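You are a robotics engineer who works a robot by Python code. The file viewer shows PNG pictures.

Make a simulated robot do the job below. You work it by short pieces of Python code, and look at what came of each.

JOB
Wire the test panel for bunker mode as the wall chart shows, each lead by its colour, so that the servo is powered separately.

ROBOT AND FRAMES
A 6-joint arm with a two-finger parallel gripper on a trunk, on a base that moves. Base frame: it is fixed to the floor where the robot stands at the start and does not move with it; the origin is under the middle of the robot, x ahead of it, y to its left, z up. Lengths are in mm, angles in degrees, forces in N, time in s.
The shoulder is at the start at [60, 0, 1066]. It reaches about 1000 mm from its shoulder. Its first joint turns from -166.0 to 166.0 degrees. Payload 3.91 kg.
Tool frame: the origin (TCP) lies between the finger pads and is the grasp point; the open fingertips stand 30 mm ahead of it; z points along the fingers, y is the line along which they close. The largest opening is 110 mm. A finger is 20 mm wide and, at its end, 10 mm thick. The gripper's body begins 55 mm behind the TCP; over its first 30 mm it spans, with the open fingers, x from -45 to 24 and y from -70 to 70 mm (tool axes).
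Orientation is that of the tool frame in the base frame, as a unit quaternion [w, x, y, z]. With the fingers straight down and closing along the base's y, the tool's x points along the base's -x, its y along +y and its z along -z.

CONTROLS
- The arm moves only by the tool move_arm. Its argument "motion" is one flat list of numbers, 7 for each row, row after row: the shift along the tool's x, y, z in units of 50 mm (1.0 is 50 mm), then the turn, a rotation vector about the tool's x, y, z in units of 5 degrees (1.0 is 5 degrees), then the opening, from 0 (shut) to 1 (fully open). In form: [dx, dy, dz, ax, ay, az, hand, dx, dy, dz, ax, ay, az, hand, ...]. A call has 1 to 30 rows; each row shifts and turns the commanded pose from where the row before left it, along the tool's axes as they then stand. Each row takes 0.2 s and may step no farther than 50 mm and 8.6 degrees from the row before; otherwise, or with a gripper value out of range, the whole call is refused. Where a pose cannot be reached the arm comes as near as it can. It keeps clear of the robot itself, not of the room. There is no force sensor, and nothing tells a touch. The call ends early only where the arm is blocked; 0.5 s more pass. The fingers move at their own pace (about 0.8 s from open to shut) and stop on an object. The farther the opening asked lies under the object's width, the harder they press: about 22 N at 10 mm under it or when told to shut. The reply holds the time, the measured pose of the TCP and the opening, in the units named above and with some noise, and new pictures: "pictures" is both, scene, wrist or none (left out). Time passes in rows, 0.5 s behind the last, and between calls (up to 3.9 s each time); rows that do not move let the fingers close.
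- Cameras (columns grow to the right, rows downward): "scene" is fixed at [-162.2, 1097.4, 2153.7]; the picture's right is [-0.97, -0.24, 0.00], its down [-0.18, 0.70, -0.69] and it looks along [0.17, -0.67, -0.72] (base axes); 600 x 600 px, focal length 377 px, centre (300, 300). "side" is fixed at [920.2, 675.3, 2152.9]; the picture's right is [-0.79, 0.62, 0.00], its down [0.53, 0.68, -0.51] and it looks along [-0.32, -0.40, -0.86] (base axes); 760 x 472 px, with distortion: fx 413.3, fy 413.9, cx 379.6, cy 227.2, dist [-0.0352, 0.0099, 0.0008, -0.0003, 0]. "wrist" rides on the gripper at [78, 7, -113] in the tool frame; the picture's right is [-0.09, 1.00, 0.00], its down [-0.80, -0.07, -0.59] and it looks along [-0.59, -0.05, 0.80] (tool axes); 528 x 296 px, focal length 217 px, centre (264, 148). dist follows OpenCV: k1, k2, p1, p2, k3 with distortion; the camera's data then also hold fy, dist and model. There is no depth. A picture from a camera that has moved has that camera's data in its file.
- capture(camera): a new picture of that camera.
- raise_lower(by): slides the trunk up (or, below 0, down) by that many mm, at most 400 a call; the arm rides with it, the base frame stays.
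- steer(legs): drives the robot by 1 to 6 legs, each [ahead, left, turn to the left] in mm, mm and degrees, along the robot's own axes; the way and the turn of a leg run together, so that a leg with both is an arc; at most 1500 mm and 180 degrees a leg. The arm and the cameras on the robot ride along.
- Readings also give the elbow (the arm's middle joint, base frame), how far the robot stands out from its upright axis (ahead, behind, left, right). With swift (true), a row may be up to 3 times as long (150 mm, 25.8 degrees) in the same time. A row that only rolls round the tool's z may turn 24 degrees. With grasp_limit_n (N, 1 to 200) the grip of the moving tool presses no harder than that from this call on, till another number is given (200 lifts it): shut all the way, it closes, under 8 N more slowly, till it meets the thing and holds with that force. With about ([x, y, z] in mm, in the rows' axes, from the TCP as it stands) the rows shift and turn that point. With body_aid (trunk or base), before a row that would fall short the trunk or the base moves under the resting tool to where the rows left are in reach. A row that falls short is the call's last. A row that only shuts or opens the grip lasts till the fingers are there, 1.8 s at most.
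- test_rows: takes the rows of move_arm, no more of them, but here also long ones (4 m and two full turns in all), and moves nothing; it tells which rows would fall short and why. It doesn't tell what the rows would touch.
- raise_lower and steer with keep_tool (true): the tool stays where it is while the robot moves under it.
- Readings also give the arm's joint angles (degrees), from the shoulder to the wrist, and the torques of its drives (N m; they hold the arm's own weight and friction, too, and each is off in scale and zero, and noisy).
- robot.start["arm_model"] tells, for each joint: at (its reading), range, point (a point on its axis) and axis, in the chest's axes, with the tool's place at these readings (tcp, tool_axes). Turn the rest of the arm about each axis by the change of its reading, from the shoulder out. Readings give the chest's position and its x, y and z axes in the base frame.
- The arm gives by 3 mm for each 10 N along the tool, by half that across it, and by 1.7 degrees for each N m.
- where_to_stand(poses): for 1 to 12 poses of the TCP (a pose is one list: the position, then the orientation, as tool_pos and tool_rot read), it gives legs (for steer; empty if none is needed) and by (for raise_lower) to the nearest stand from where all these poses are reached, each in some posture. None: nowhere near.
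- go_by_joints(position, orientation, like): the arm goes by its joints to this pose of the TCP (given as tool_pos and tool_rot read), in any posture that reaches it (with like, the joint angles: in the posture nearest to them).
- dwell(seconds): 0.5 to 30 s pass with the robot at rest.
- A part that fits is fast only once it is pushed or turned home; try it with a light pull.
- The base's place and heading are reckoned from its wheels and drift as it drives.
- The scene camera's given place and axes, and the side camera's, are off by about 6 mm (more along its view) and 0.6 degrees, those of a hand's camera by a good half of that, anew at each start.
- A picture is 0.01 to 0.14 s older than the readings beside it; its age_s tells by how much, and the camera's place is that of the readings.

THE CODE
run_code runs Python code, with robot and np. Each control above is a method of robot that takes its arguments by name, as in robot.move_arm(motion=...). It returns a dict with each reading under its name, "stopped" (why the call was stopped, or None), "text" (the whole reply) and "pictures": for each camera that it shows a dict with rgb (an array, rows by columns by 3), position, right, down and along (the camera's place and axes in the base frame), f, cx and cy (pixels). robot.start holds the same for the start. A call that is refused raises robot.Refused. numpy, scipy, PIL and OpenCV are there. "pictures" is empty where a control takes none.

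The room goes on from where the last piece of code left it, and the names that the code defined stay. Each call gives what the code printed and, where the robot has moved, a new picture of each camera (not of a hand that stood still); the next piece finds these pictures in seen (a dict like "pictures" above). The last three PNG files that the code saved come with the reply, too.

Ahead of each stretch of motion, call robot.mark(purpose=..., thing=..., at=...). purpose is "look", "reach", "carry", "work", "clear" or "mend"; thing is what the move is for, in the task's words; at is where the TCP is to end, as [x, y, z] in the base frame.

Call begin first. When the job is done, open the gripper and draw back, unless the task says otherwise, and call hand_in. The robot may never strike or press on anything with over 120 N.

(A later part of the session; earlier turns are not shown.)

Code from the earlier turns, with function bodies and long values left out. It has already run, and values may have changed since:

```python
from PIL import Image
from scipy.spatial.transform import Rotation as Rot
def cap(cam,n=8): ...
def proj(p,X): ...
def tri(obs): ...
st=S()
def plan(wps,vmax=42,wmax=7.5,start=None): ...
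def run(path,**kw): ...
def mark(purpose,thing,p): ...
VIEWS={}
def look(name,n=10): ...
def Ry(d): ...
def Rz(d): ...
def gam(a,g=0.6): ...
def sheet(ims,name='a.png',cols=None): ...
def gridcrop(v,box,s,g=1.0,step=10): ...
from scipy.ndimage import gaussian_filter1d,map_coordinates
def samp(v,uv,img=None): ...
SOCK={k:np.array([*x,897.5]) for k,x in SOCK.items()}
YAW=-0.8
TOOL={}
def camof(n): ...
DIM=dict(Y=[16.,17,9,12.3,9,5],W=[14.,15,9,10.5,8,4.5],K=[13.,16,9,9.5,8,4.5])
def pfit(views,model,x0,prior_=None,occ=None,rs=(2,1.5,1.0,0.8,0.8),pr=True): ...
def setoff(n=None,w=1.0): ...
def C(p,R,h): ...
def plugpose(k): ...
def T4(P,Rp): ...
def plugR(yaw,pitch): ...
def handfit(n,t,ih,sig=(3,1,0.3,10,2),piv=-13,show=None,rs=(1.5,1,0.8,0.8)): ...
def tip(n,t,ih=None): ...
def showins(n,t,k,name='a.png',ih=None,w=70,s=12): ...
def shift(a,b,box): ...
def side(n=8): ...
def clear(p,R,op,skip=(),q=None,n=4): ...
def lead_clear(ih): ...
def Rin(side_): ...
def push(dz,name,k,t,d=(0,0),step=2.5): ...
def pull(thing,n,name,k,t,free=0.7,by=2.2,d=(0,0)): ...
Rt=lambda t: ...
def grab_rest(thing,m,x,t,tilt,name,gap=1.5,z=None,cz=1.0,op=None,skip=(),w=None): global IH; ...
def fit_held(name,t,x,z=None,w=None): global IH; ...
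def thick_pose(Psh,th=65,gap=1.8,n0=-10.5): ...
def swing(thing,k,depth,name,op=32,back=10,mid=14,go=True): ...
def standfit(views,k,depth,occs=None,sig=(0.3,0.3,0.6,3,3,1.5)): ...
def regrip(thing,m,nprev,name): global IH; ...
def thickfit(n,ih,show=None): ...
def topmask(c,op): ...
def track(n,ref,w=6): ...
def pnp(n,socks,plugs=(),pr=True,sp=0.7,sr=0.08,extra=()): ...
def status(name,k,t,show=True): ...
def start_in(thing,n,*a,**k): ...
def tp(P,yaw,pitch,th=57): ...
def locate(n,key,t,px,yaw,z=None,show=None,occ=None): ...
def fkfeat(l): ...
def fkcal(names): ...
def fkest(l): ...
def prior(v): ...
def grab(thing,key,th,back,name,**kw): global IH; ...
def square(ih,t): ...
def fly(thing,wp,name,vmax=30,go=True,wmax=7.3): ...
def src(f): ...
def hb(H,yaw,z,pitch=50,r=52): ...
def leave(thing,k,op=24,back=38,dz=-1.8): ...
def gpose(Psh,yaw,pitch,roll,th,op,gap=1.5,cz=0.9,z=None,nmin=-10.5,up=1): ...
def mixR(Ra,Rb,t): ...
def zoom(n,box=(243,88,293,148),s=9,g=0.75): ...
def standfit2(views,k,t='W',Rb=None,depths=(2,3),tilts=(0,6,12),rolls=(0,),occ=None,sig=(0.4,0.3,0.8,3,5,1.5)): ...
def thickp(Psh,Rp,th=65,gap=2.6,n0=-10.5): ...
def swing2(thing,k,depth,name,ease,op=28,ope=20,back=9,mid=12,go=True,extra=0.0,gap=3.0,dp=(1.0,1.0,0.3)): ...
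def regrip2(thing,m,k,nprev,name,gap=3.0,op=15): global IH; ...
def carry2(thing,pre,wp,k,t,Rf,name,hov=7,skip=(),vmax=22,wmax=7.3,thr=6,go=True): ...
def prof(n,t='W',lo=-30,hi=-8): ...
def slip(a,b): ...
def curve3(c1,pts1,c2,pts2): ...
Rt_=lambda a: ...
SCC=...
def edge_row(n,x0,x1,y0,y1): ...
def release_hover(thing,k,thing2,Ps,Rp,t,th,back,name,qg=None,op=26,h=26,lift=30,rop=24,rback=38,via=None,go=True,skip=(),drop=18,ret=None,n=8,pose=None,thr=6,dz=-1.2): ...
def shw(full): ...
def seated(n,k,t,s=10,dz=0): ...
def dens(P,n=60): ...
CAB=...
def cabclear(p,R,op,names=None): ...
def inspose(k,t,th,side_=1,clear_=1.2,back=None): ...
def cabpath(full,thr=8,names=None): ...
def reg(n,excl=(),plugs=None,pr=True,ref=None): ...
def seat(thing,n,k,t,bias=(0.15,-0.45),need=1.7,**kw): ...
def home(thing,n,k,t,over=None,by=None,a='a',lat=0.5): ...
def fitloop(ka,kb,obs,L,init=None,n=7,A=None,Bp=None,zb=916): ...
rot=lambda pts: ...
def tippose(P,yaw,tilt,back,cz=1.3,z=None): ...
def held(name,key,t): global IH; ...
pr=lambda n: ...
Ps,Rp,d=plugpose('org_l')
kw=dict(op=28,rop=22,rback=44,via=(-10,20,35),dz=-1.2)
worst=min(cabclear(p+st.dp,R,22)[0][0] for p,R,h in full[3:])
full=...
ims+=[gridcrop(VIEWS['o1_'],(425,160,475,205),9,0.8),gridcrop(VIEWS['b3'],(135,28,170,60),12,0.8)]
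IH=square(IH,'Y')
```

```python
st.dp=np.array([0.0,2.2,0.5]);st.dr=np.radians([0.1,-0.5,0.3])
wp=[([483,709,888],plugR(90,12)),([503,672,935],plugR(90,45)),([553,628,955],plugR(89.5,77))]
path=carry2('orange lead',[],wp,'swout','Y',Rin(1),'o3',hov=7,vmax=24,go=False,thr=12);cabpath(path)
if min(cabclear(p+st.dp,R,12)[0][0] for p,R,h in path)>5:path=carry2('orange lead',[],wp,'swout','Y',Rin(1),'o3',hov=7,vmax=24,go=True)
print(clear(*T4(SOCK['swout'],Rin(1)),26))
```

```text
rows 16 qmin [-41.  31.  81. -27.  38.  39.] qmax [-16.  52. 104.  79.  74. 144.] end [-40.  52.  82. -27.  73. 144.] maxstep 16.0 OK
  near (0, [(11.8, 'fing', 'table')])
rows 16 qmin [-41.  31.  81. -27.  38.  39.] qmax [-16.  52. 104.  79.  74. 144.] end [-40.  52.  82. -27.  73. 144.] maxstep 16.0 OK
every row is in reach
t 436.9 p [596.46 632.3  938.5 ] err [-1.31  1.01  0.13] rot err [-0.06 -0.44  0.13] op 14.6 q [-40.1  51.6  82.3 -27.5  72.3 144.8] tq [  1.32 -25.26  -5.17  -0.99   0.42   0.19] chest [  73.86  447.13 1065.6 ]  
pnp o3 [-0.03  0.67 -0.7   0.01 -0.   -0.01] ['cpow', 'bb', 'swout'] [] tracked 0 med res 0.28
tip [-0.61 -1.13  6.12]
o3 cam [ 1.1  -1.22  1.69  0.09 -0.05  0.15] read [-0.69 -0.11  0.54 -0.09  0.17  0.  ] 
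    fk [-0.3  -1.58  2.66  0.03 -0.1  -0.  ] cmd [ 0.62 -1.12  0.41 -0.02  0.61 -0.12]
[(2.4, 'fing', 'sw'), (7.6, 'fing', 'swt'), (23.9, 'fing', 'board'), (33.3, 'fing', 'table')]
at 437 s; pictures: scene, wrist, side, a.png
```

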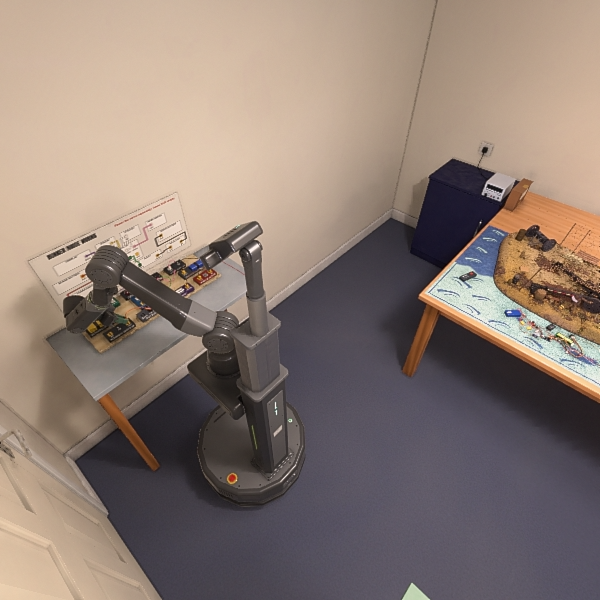

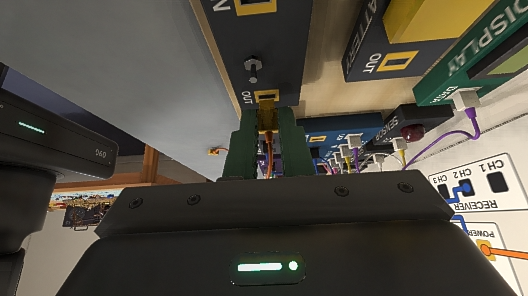

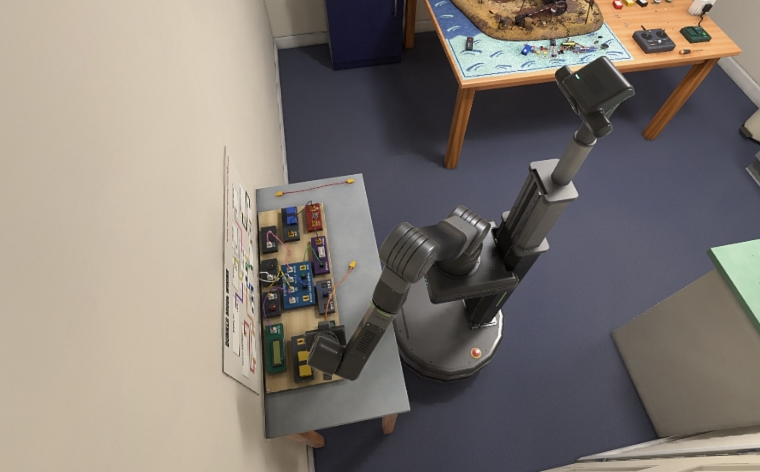

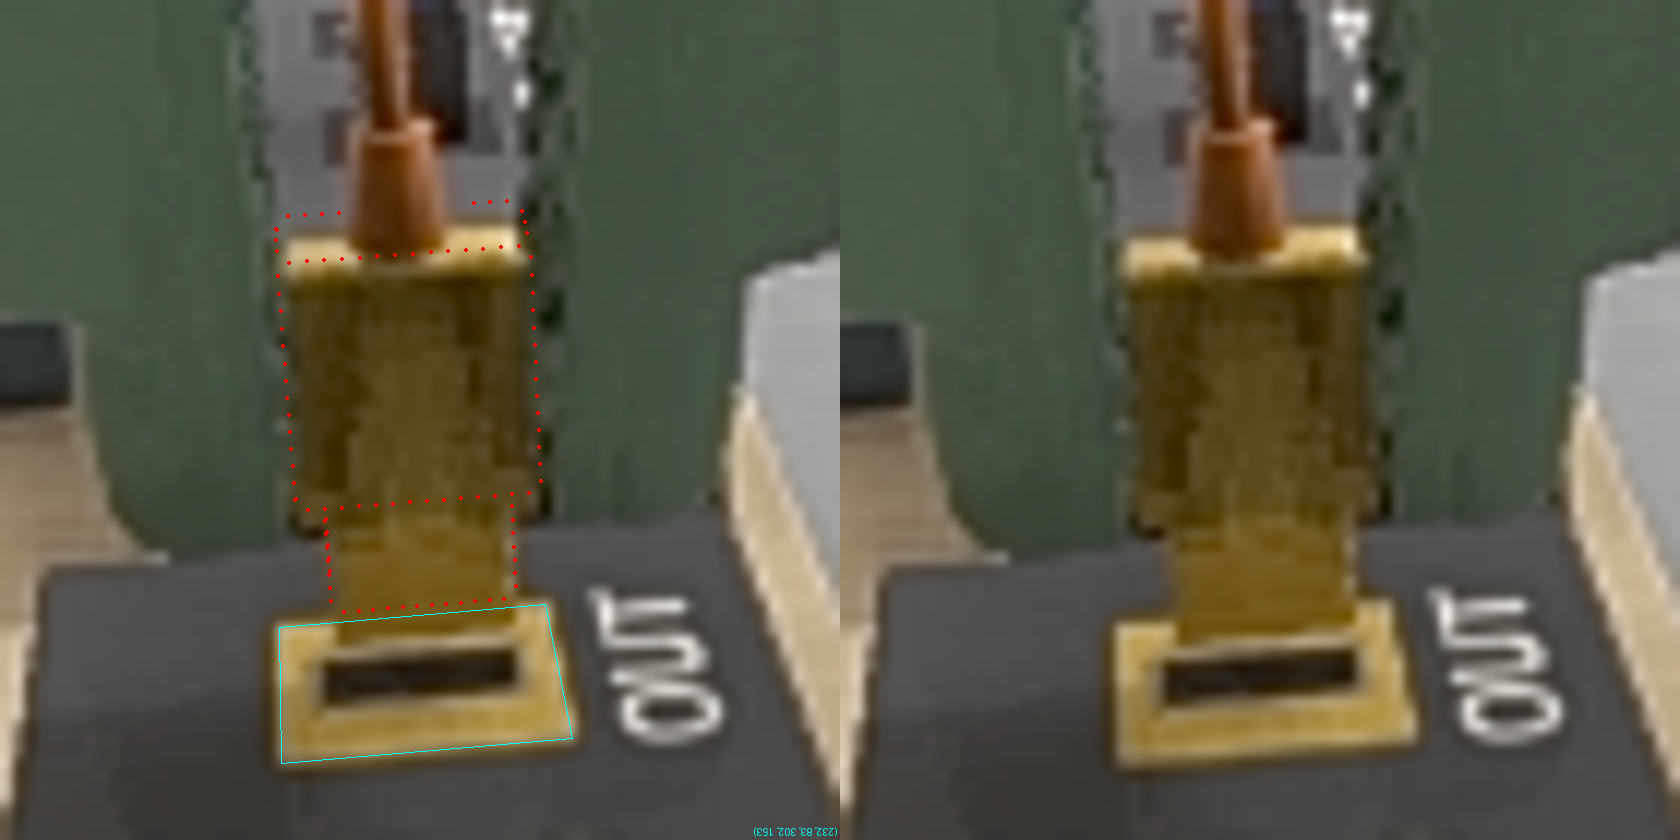

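```python
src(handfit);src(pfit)
sheet([zoom(n,(248,94,288,150),14,g) for n,g in(('o2',0.7),('o3',0.7),('b5',0.7))],'a.png')
```

```text
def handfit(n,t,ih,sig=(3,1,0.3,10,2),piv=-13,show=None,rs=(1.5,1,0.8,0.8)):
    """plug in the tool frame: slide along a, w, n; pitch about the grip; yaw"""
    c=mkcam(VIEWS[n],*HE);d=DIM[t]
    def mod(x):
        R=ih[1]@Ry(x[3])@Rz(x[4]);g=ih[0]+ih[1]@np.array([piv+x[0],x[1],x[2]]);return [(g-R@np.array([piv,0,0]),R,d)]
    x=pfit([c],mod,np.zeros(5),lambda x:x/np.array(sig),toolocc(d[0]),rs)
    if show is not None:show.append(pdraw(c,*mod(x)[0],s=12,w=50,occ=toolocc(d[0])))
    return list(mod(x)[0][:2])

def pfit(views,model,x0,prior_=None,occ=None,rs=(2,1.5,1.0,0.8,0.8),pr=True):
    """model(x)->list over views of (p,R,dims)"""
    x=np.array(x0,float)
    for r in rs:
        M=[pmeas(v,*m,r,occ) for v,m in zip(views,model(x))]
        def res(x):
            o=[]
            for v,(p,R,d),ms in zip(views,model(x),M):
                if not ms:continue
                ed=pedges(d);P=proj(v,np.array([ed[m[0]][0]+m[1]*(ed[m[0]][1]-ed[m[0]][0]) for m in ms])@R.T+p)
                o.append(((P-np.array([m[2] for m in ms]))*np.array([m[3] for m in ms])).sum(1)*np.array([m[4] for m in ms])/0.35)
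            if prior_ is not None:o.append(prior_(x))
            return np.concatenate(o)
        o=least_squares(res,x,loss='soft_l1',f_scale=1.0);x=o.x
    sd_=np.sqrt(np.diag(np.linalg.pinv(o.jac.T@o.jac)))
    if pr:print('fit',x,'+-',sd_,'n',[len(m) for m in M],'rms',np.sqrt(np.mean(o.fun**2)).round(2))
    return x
at 437 s; pictures: a.png
```

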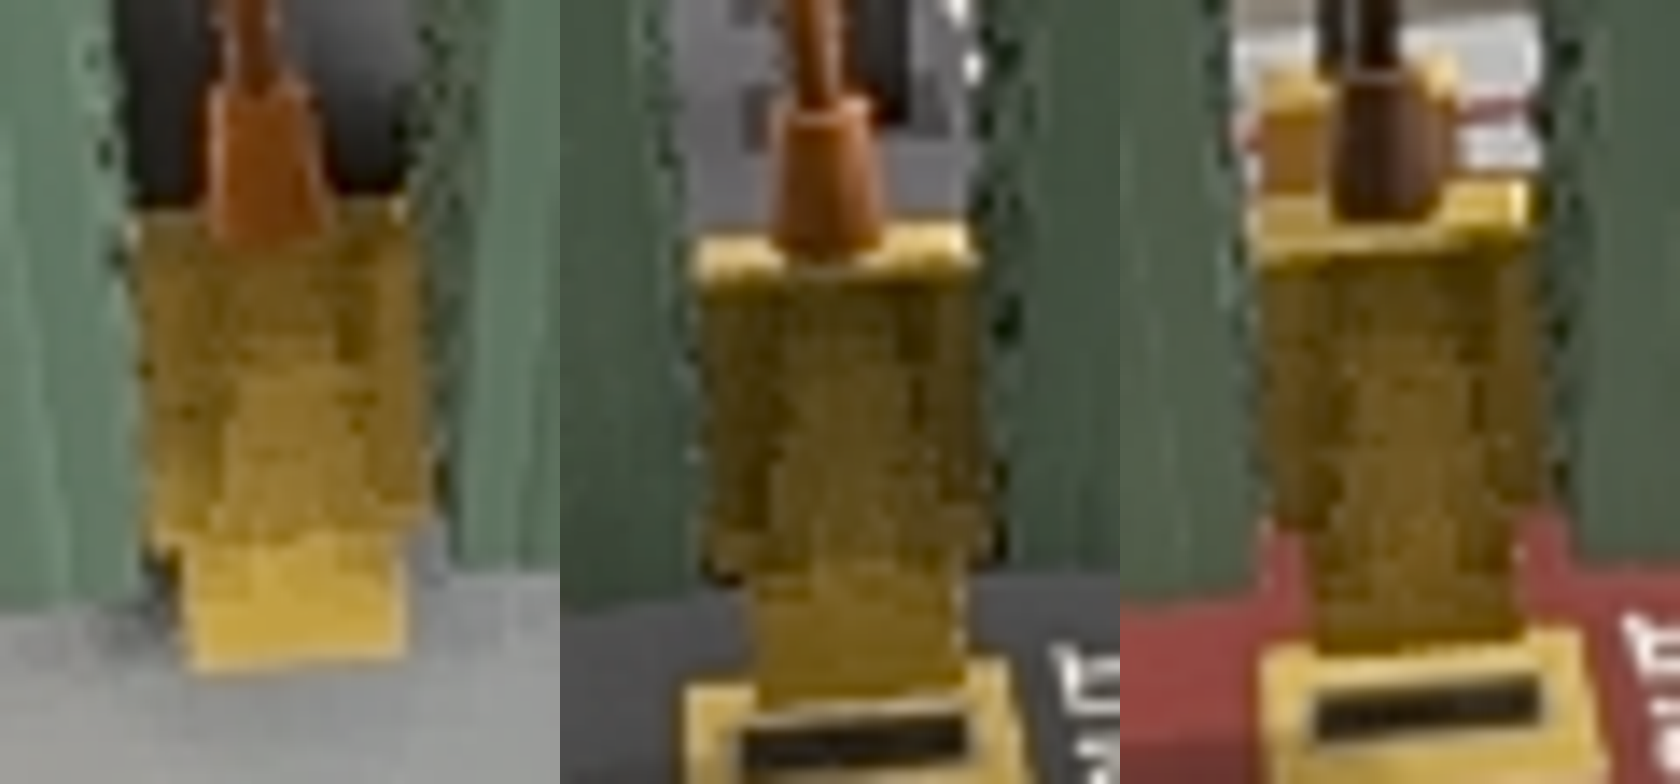

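```python
IH0=[IH[0].copy(),IH[1].copy()]
ims=[]
for n,sl,rt in(('o2',0,0),('b5',-0.6,0),('o3',1.6,0),('o3',1.6,-4.5)):
    R_=IH0[1]@Ry(rt);g=IH0[0]+IH0[1]@np.array([-13+sl,0,0]);ih=[g-R_@np.array([-13,0,0]),R_]
    ih2=handfit(n,'Y',ih,sig=(3,0.3,0.1,10,0.3),show=ims);print(n,ih2[0],Rot.from_matrix(ih2[1]).as_euler('yxz',degrees=True))
sheet(ims[1:])
```

```text
fit [ 0.01 -0.03 -0.01  0.04  0.07] +- [0.14 0.07 0.1  1.09 0.23] n [80] rms 0.6
o2 [-0.28 -0.25 39.14] [-124.91   -0.06  179.96]
fit [ 0.14 -0.06 -0.01  1.65  0.16] +- [0.08 0.08 0.1  0.46 0.27] n [71] rms 0.68
b5 [-0.86 -0.23 38.96] [-123.29   -0.13  179.91]
fit [-0.3   0.03 -0.03 -6.29 -0.06] +- [0.09 0.11 0.11 0.68 0.27] n [70] rms 0.8
o3 [ 1.57 -0.27 39.32] [-131.24    0.05 -179.96]
fit [-0.28  0.   -0.03 -1.78 -0.05] +- [0.08 0.1  0.1  0.69 0.27] n [76] rms 0.77
o3 [ 1.56 -0.25 39.36] [-131.23    0.04 -179.97]
at 437 s; pictures: a.png
```

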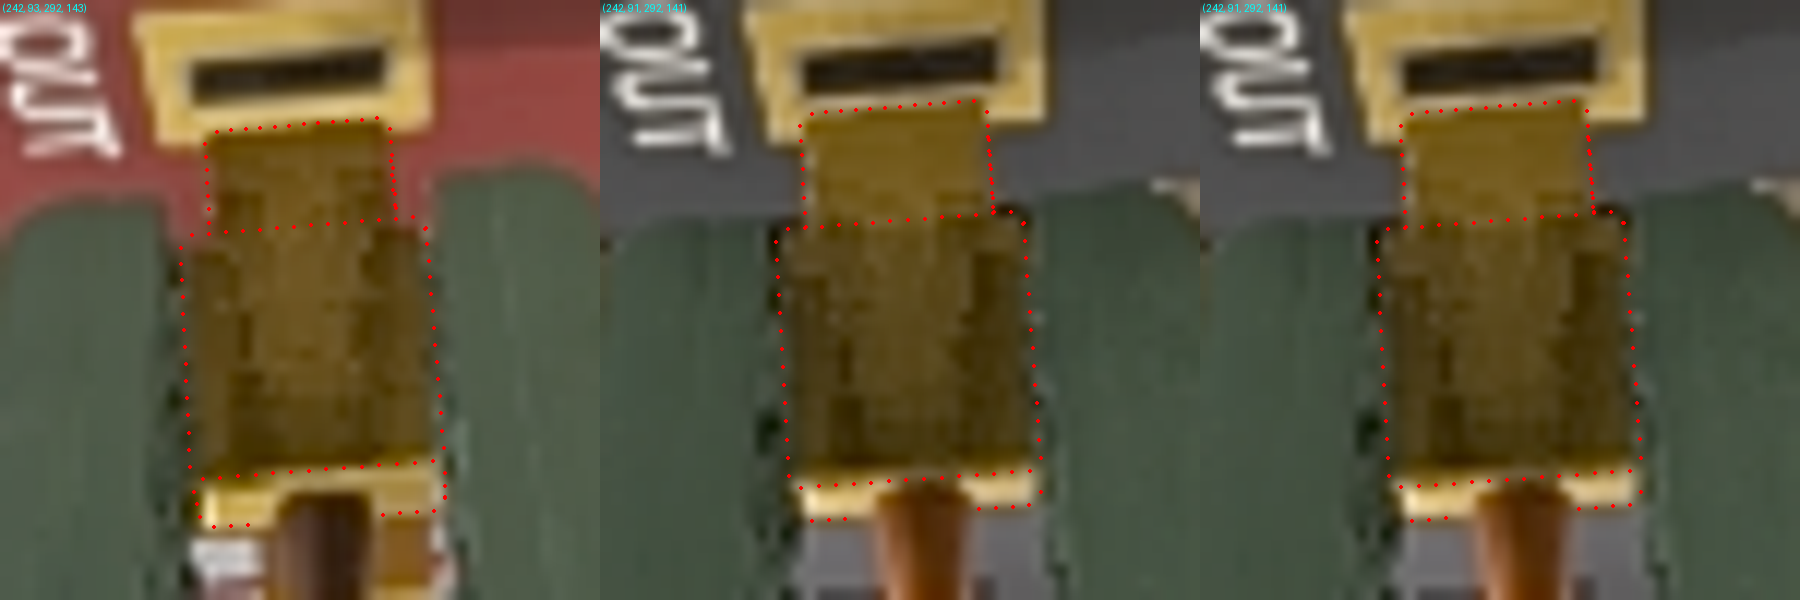

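```python
look('o3x',16);print(shift('o3','o3x',(260,100,278,142)),slip('o3','o3x'))
IH=square(ih2,'Y');print(IH[0],lead_clear(IH),tip('o3','Y')-SOCK['swout'])
print(clear(*T4(SOCK['swout'],Rin(1)),26))
print(tri([(camof('o1_'),(459,174.7)),(camof('o3'),(253.3,80.5))]));gridcrop(VIEWS['o3'],(235,50,275,95),14,0.6).save('a.png')
```

```text
(array([0., 0.]), 1.0) (0.0, np.float64(1.0), np.float64(1.0))
[ 1.56 -0.25 39.36] 1.4789847340195734 [-0.56  1.19  4.93]
[(2.3, 'fing', 'sw'), (6.3, 'fing', 'swt'), (23.8, 'fing', 'board'), (33.2, 'fing', 'table')]
(array([591.49, 654.91, 907.4 ]), [0.045603076837800155, 0.045603076837693365])
at 437 s; pictures: a.png
```

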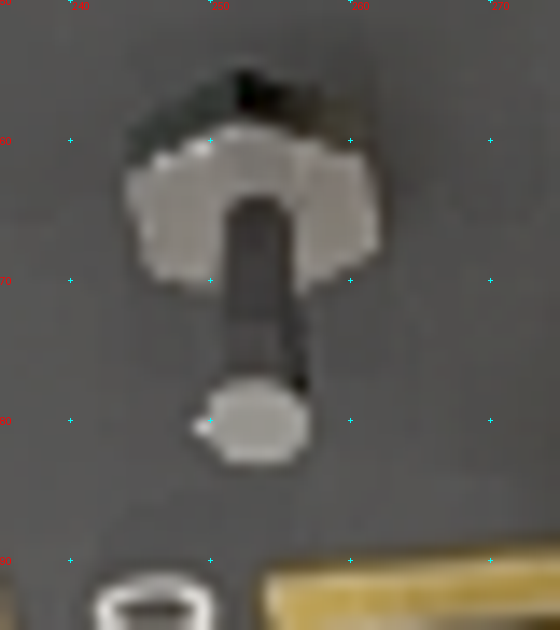

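```python
setoff('o3');tg=C(*T4(SOCK['swout']+[-0.1,-0.3,DIM['Y'][4]+3.2],Rin(1)),0)
mark('carry','orange lead',tg[0]);run(plan([tg],vmax=3,wmax=3.5));look('o4',16);reg('o4',ref='o3');print(tip('o4','Y')-SOCK['swout'],TOOL['o4'][0]-st.p,slip('o3','o4'));showins('o4','Y','swout')
```

```text
offset [-0.62  1.12 -0.41] [ 0.02 -0.61  0.12]
t 438.0 p [596.47 635.7  935.6 ] err [-1.84  1.51  1.4 ] rot err [-0.18 -0.34  0.36] op 14.6 q [-41.6  54.6  80.3 -30.6  77.3 146.7] tq [  1.15 -25.48  -5.46  -0.98   0.59   0.25] chest [  74.29  447.59 1064.2 ]  
pnp o4 [0.52 0.19 0.4  0.04 0.01 0.03] ['cpow', 'bb', 'swout'] [] tracked 5 med res 0.33
[ 0.22 -0.04  4.35] [-0.26  1.54  0.64] (-0.1, np.float64(0.89), np.float64(0.87))
at 438 s; pictures: scene, wrist, side, a.png
```

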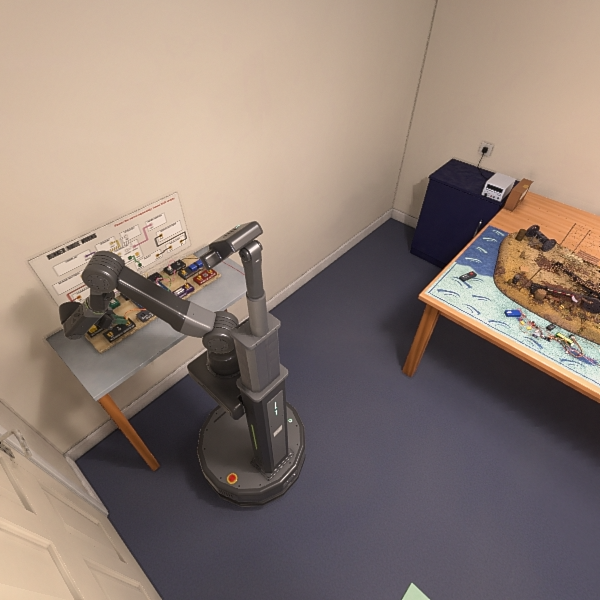

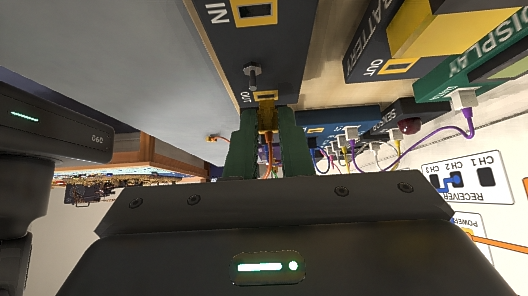

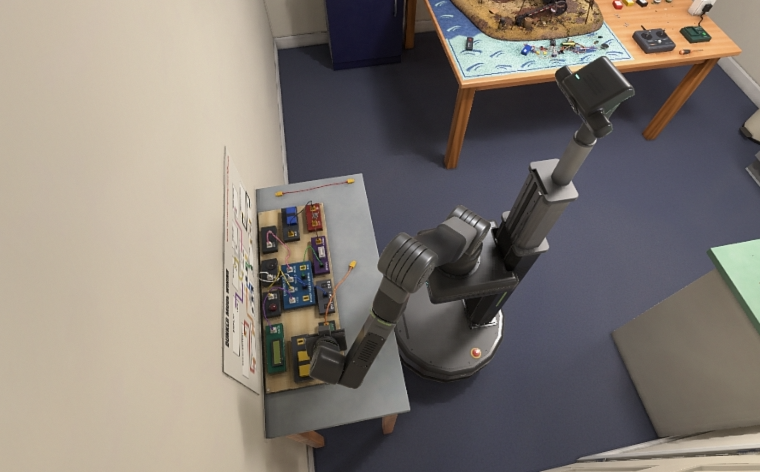

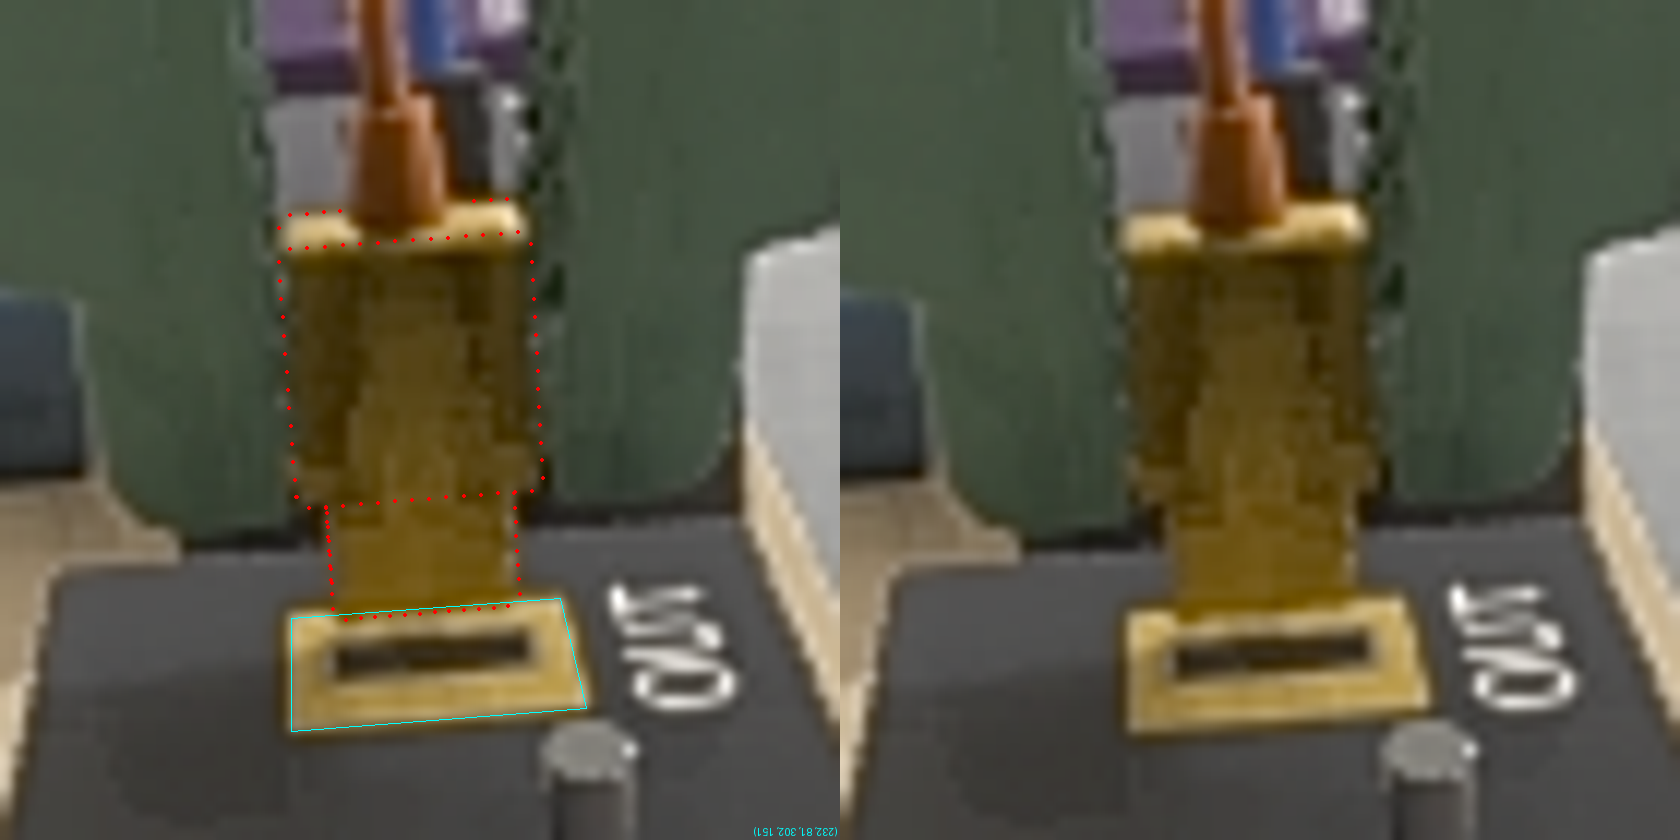

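```python
p,R=TOOL['o4'];st.free=(p-st.p)[2]
e=start_in('orange lead','o4','swout','Y','o4a',(0.0,-0.4),depth=3.0);print(slip('o4','o4a'))
```

```text
t 439.1 p [597.78 634.92 928.7 ] err [-0.31  1.1   1.85] rot err [-0.51 -0.39  0.44] op 14.6 q [-41.6  55.3  80.2 -30.8  77.1 147.1] tq [  0.32 -22.87  -5.51  -0.45  -0.33   0.27] chest [  74.03  447.45 1064.3 ]  
pnp o4a [ 0.02  0.43 -0.15 -0.03 -0.03 -0.03] ['cpow', 'swin'] [] tracked 9 med res 0.1
tip [ 0.18 -0.46 -1.83] lag [-0.08  1.75  1.64]
(0.0, np.float64(0.9), np.float64(0.9))
at 440 s; pictures: scene, wrist, side, a.png
```

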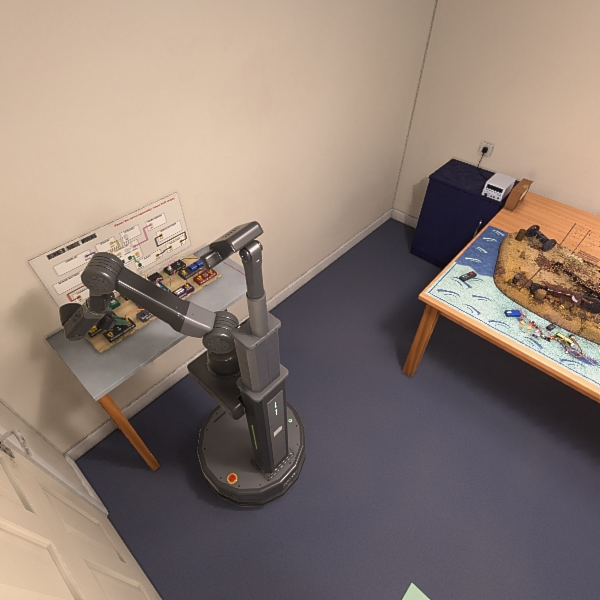

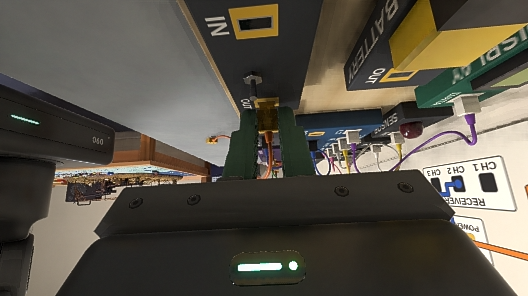

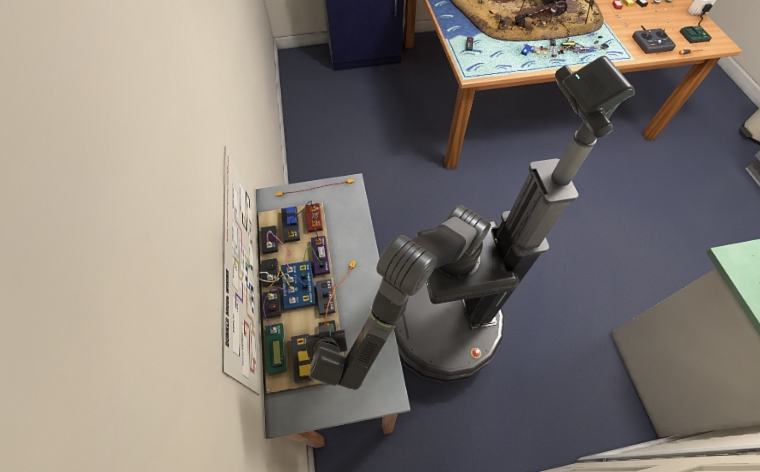

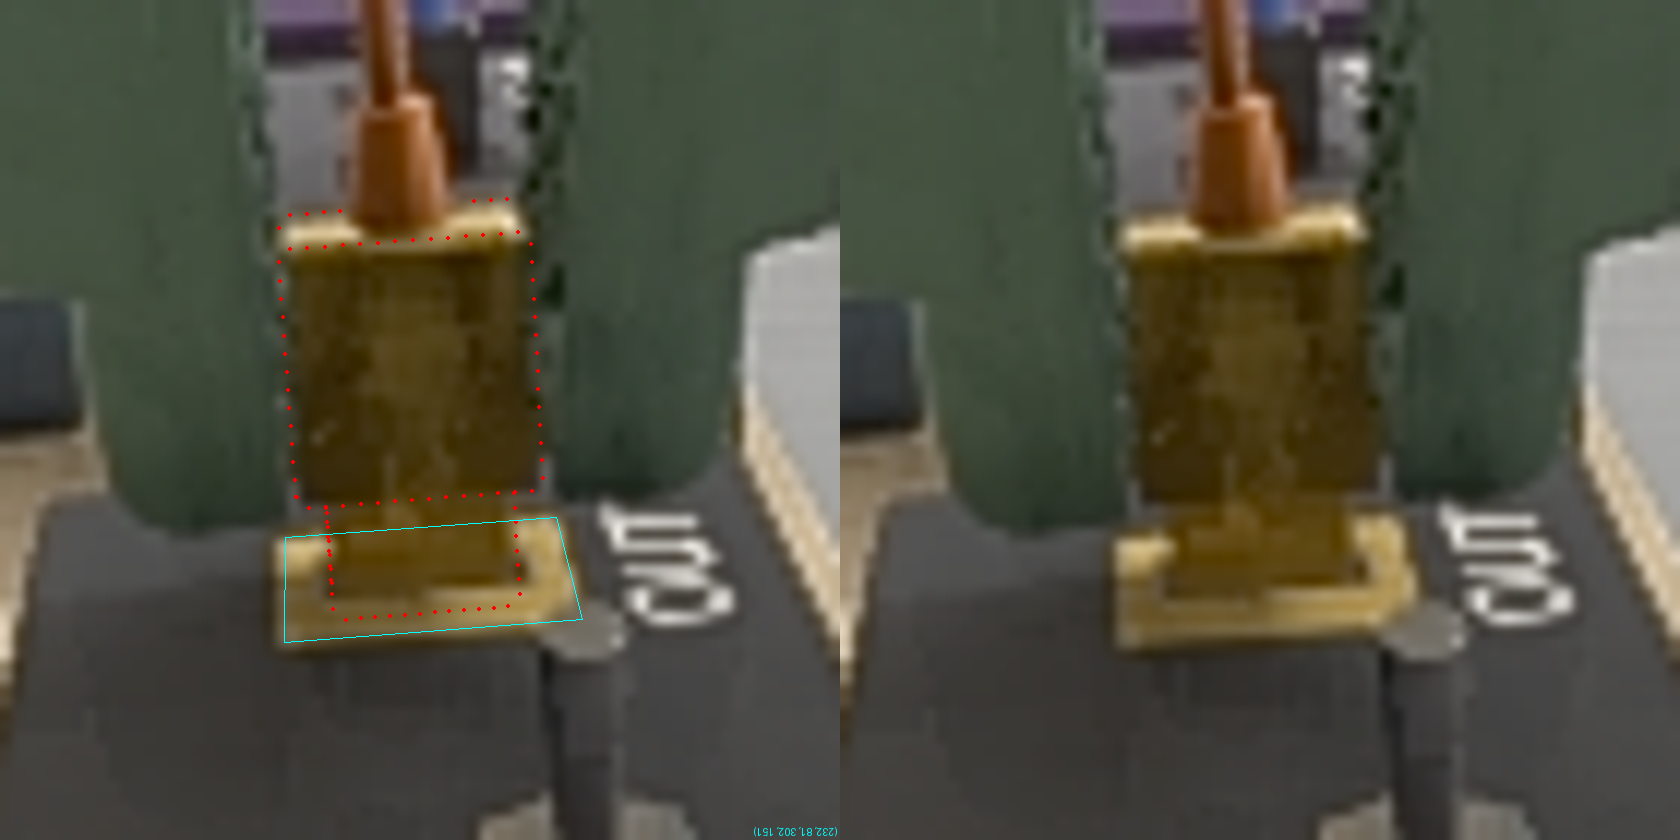

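```python
print(home('orange lead','o4','swout','Y'))
```

```text
t 441.1 p [596.9  636.38 921.  ] err [-1.18  3.06  6.96] rot err [-0.83 -0.58  0.14] op 14.7 q [-41.7  56.3  80.2 -31.1  76.4 147.9] tq [  3.41 -17.19  -2.96   0.66  -1.4    0.2 ] chest [  73.35  447.88 1066.  ]  
pnp o4b [-0.3   0.5   0.11 -0.01 -0.    0.01] ['swin'] [] tracked 9 med res 0.07
tip [-0.24  0.24 -9.96] lag [-0.58  3.08  6.23]
plug in hand (-1.6, np.float64(0.91), np.float64(0.47))
NOT HOME
False
at 441 s; pictures: scene, wrist, side, a.png
```

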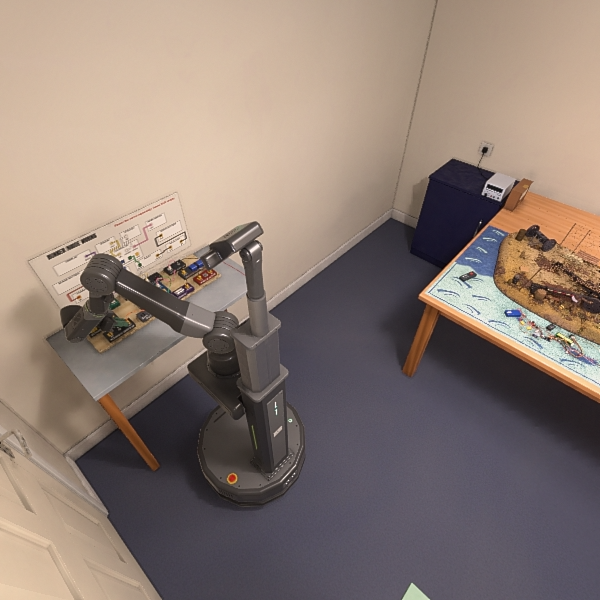

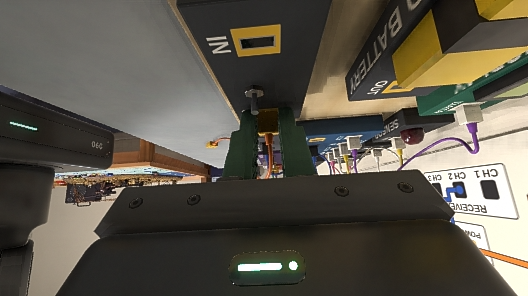

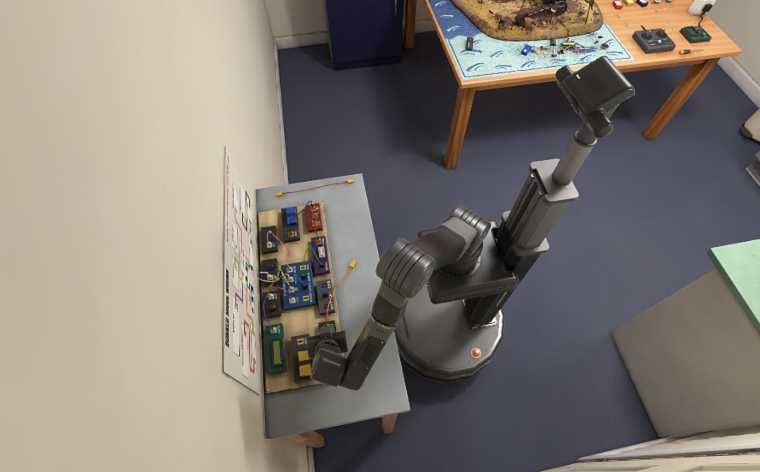

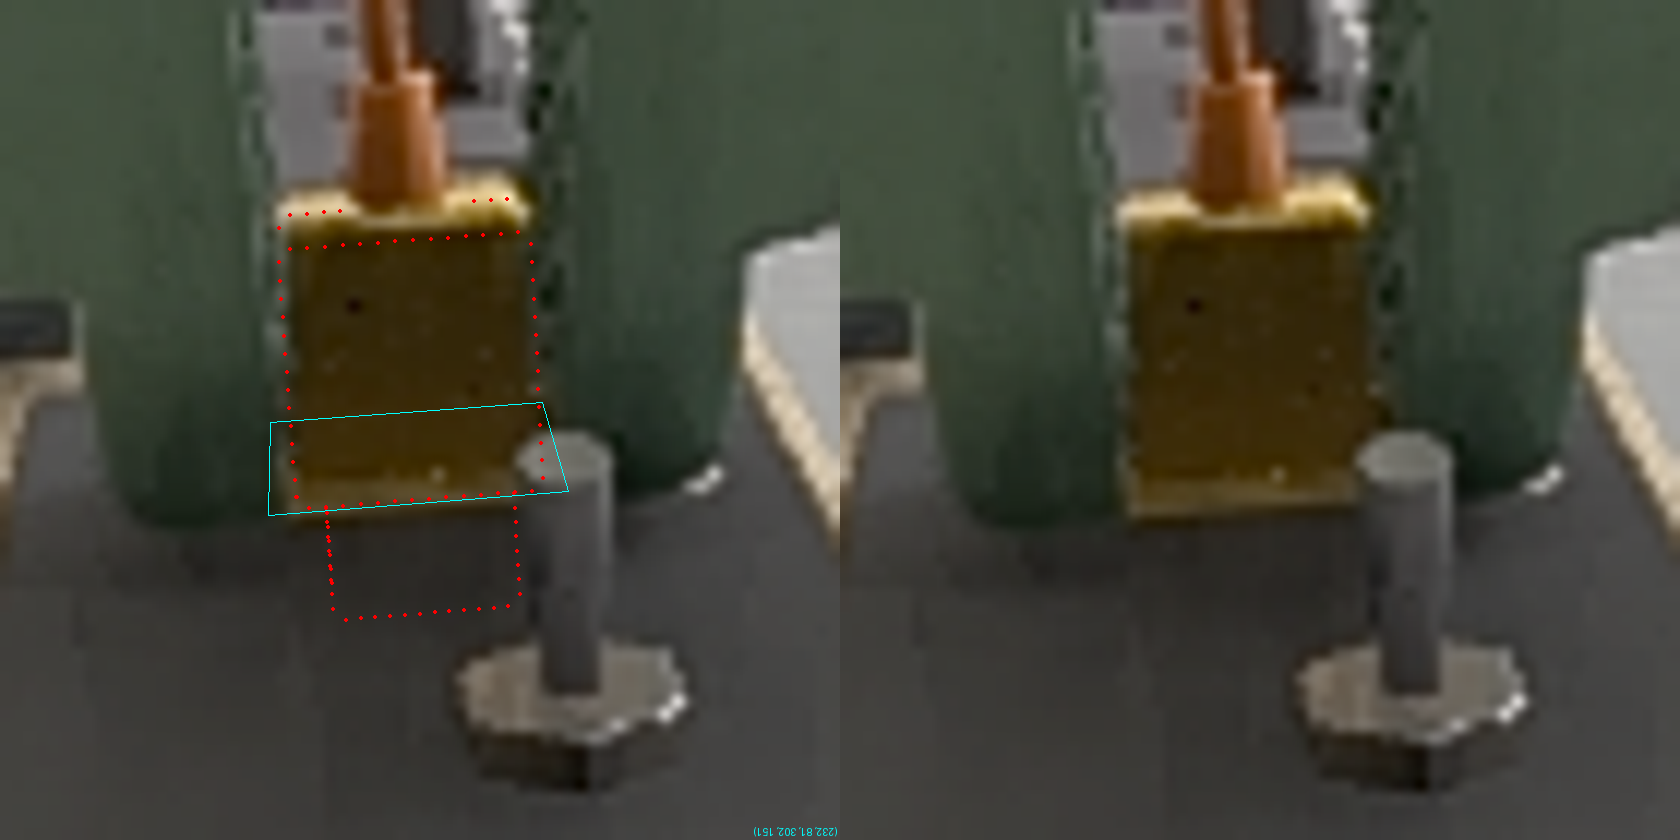

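```python
def heights(n,k,du=(-5,5),T=7.6,hw=8.25):
    c=camof(n);S_=SOCK[k];z=np.arange(-6,22,0.05);img=c['rgb'].astype(np.float32);a=Rz(YAW)
    P=np.array([[S_+a@np.array([u,T/2,0])+[0,0,zz] for zz in z] for u in np.linspace(*du,9)]);I=samp(c,proj(c,P.reshape(-1,3)).reshape(9,-1,2),img).mean(0)
    g=gaussian_filter1d(np.log(I+6).sum(1),4,order=1)
    e=S_+a@np.array([0,hw,0]);d=e-c['position'];zp=(c['position']+d*((S_[1]+T/2-c['position'][1])/d[1]))[2]-S_[2]
    return z,I,g,zp
import PIL.ImageDraw as ID
im=Image.new('RGB',(1500,900),'white');dr=ID.Draw(im)
for j,(n,k,du) in enumerate((('b5b','rout',(-4,4)),('b5c','rout',(-4,4)),('o4b','swout',(-3,5)))):
    z,I,g,zp=heights(n,k,du);lo=(z>-4)&(z<-0.3);hi=(z>14)&(z<19)
    z0=z[lo][g[lo].argmax()];z1=z[hi][g[hi].argmax()];print(n,'plate edge seen',round(z0,2),'expected',round(zp,2),'top',round(z1,2),'top over plate',round(z1-z0+zp,2))
    for ch,col in enumerate(('red','green','blue')):dr.line([((zz+6)*50+20,290+300*j-v*1.3) for zz,v in zip(z,I[:,ch])],fill=col)
for zz in range(-6,22,2):dr.line([(zz+6)*50+20,0,(zz+6)*50+20,900],fill='lightgray');dr.text(((zz+6)*50+22,2),str(zz),fill='black')
im.save('a.png')
```

```text
b5b plate edge seen -2.8 expected -2.38 top 15.85 top over plate 16.27
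b5c plate edge seen -2.75 expected -2.48 top 16.25 top over plate 16.52
o4b plate edge seen -2.2 expected -1.78 top 16.2 top over plate 16.62
at 441 s; pictures: a.png
```

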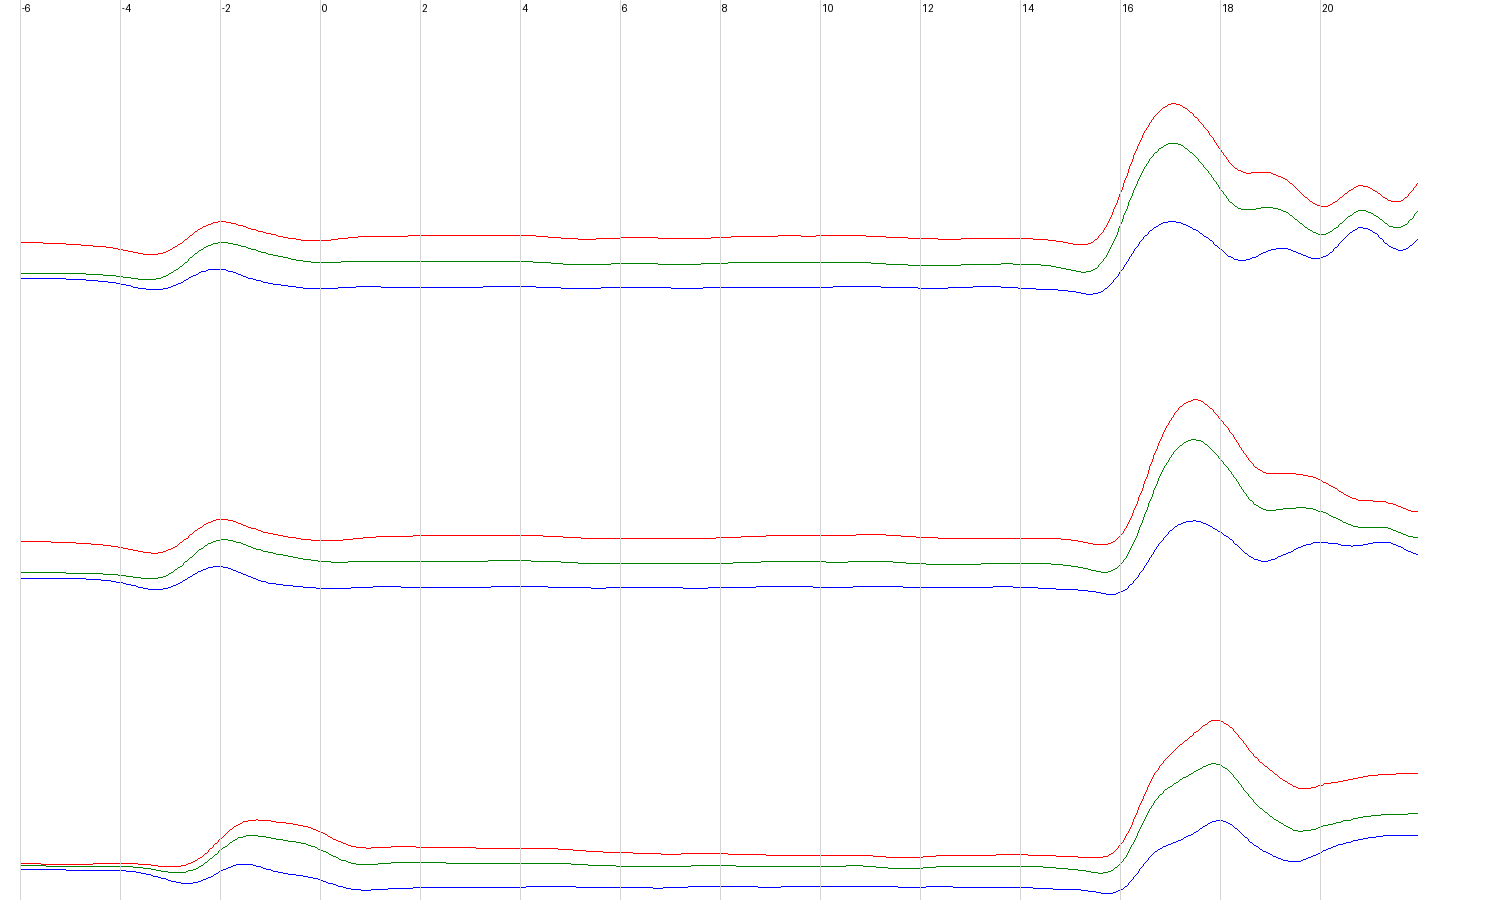

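```python
IH[0]=IH[0]-1.6*IH[1][:,0];st.ref='o4b'
e=push(1.6,'o4d','swout','Y',d=(0,-0.3));print(slip('o4b','o4d'),shift('o4b','o4d',(225,20,300,70)))
def toph(n,k,du=(-3,5),T=7.6,rng=(14,19)):
    z,I,g,zp=heights(n,k,du,T);lo=(z>-4)&(z<-0.3);hi=(z>rng[0])&(z<rng[1]);z0=z[lo][g[lo].argmax()];z1=z[hi][g[hi].argmax()];return round(z1,2),round(z1-z0+zp,2)
print(toph('o4d','swout'))
```

```text
t 441.5 p [596.95 636.29 920.7 ] err [-1.13  3.27  8.26] rot err [-0.83 -0.58  0.14] op 14.7 q [-41.7  56.4  80.2 -31.1  76.4 147.9] tq [  2.59 -15.48  -2.67   1.08  -2.07   0.18] chest [  73.13  447.88 1066.1 ]  
pnp o4d [-0.03  0.47  0.29  0.   -0.01 -0.  ] ['swin'] [] tracked 11 med res 0.15
tip [-0.12  0.15 -8.71] lag [-0.42  3.28  7.48]
(-0.3, np.float64(0.95), np.float64(0.82)) (array([-0.38,  0.62]), 0.99)
(np.float64(16.1), np.float64(16.54))
at 442 s; pictures: scene, wrist, side, a.png
```

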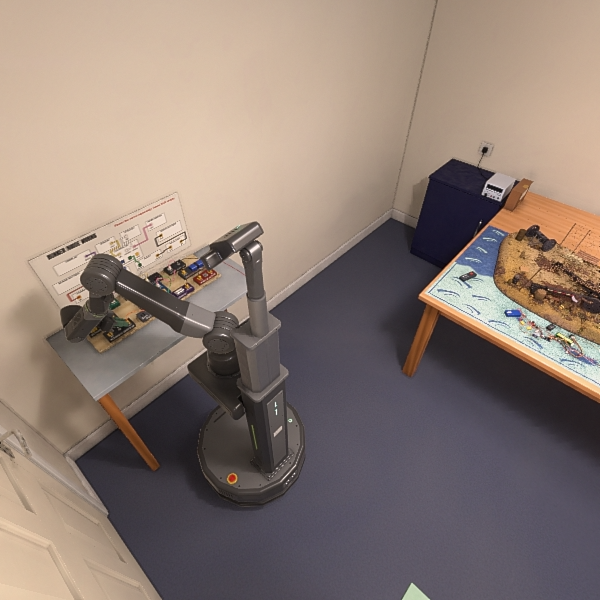

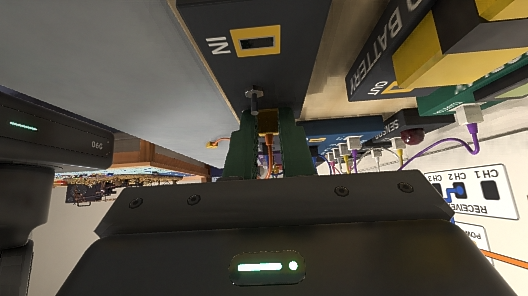

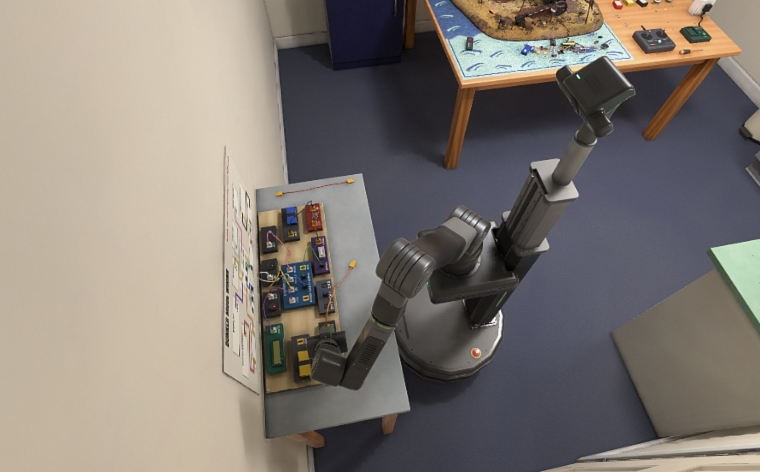

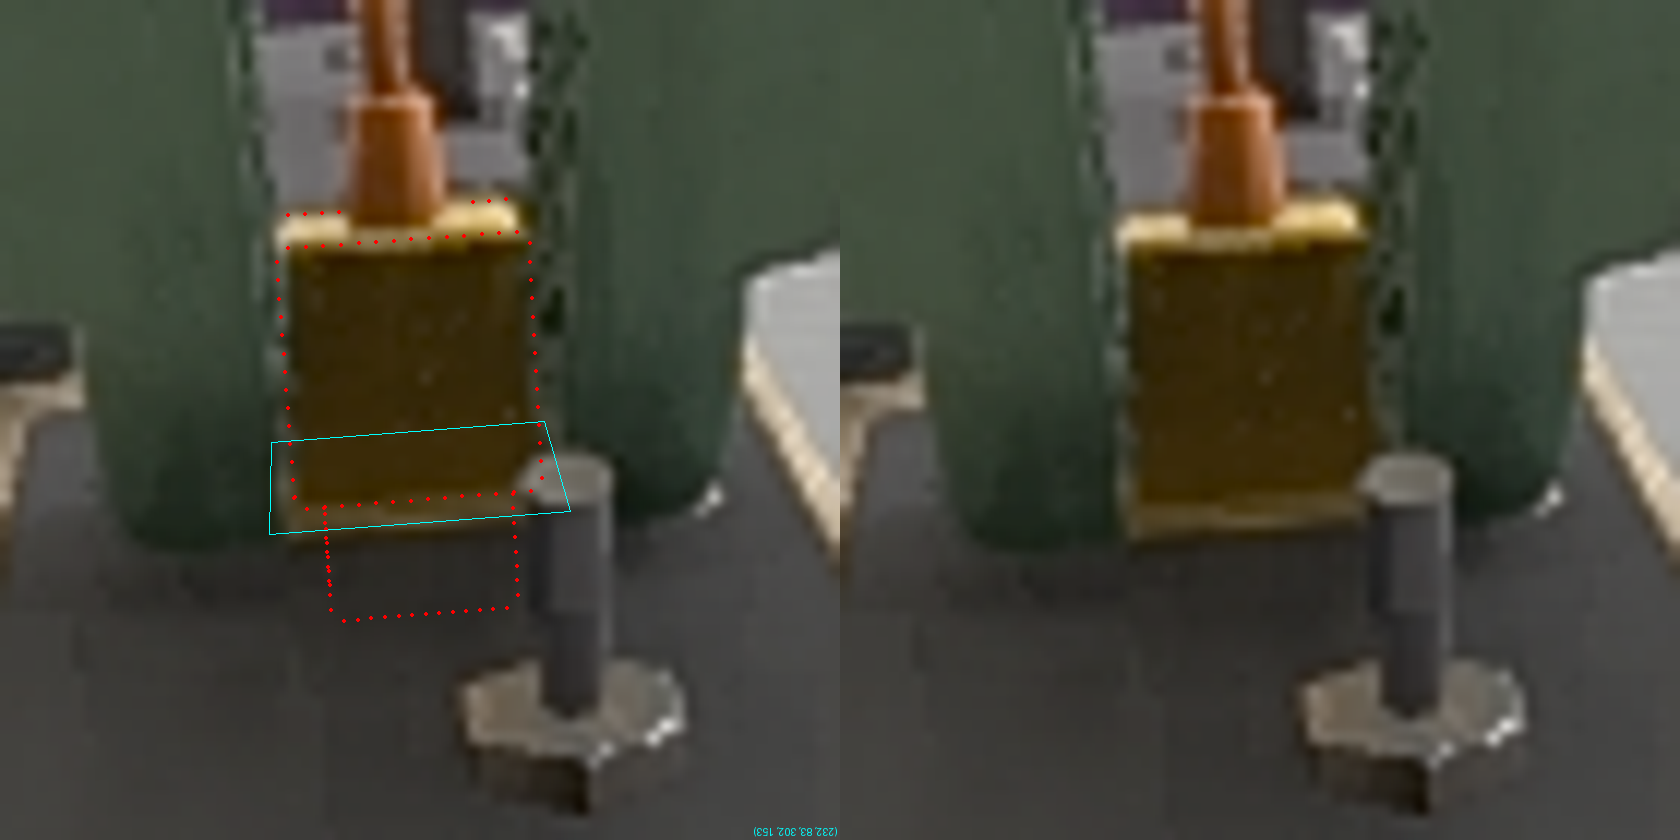

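```python
e2=pull('orange lead','o4d','o4c','swout','Y',free=st.free,by=1.8,d=(0,0.8));print(toph('o4c','swout'))
sd=side(10);c=camof('o4c')
gridcrop(sd,(315,250,375,320),12,0.8).save('a.png');gridcrop(VIEWS['o4c'],(190,120,290,185),12,0.6).save('b.png')
```

```text
t 442.3 p [597.17 634.37 922.1 ] err [-0.91  0.55  1.02] rot err [-0.05 -0.41  0.32] op 14.6 q [-41.5  55.8  80.6 -30.6  75.8 147.5] tq [  3.06 -27.44  -5.2   -1.58   1.2    0.13] chest [  74.9   446.66 1066.3 ]  
pnp o4c [ 0.5   1.04 -0.54 -0.01 -0.01 -0.01] ['cpow', 'swin'] [] tracked 12 med res 0.08
tip [-0.13  0.15 -8.83] lag [-0.34  1.96 -0.94]
panel (array([ 0.12, -1.62]), 0.92) plug (array([-0.12,  0.12]), 0.98)
(np.float64(16.35), np.float64(16.81))
at 442 s; pictures: scene, wrist, side, a.png, b.png
```

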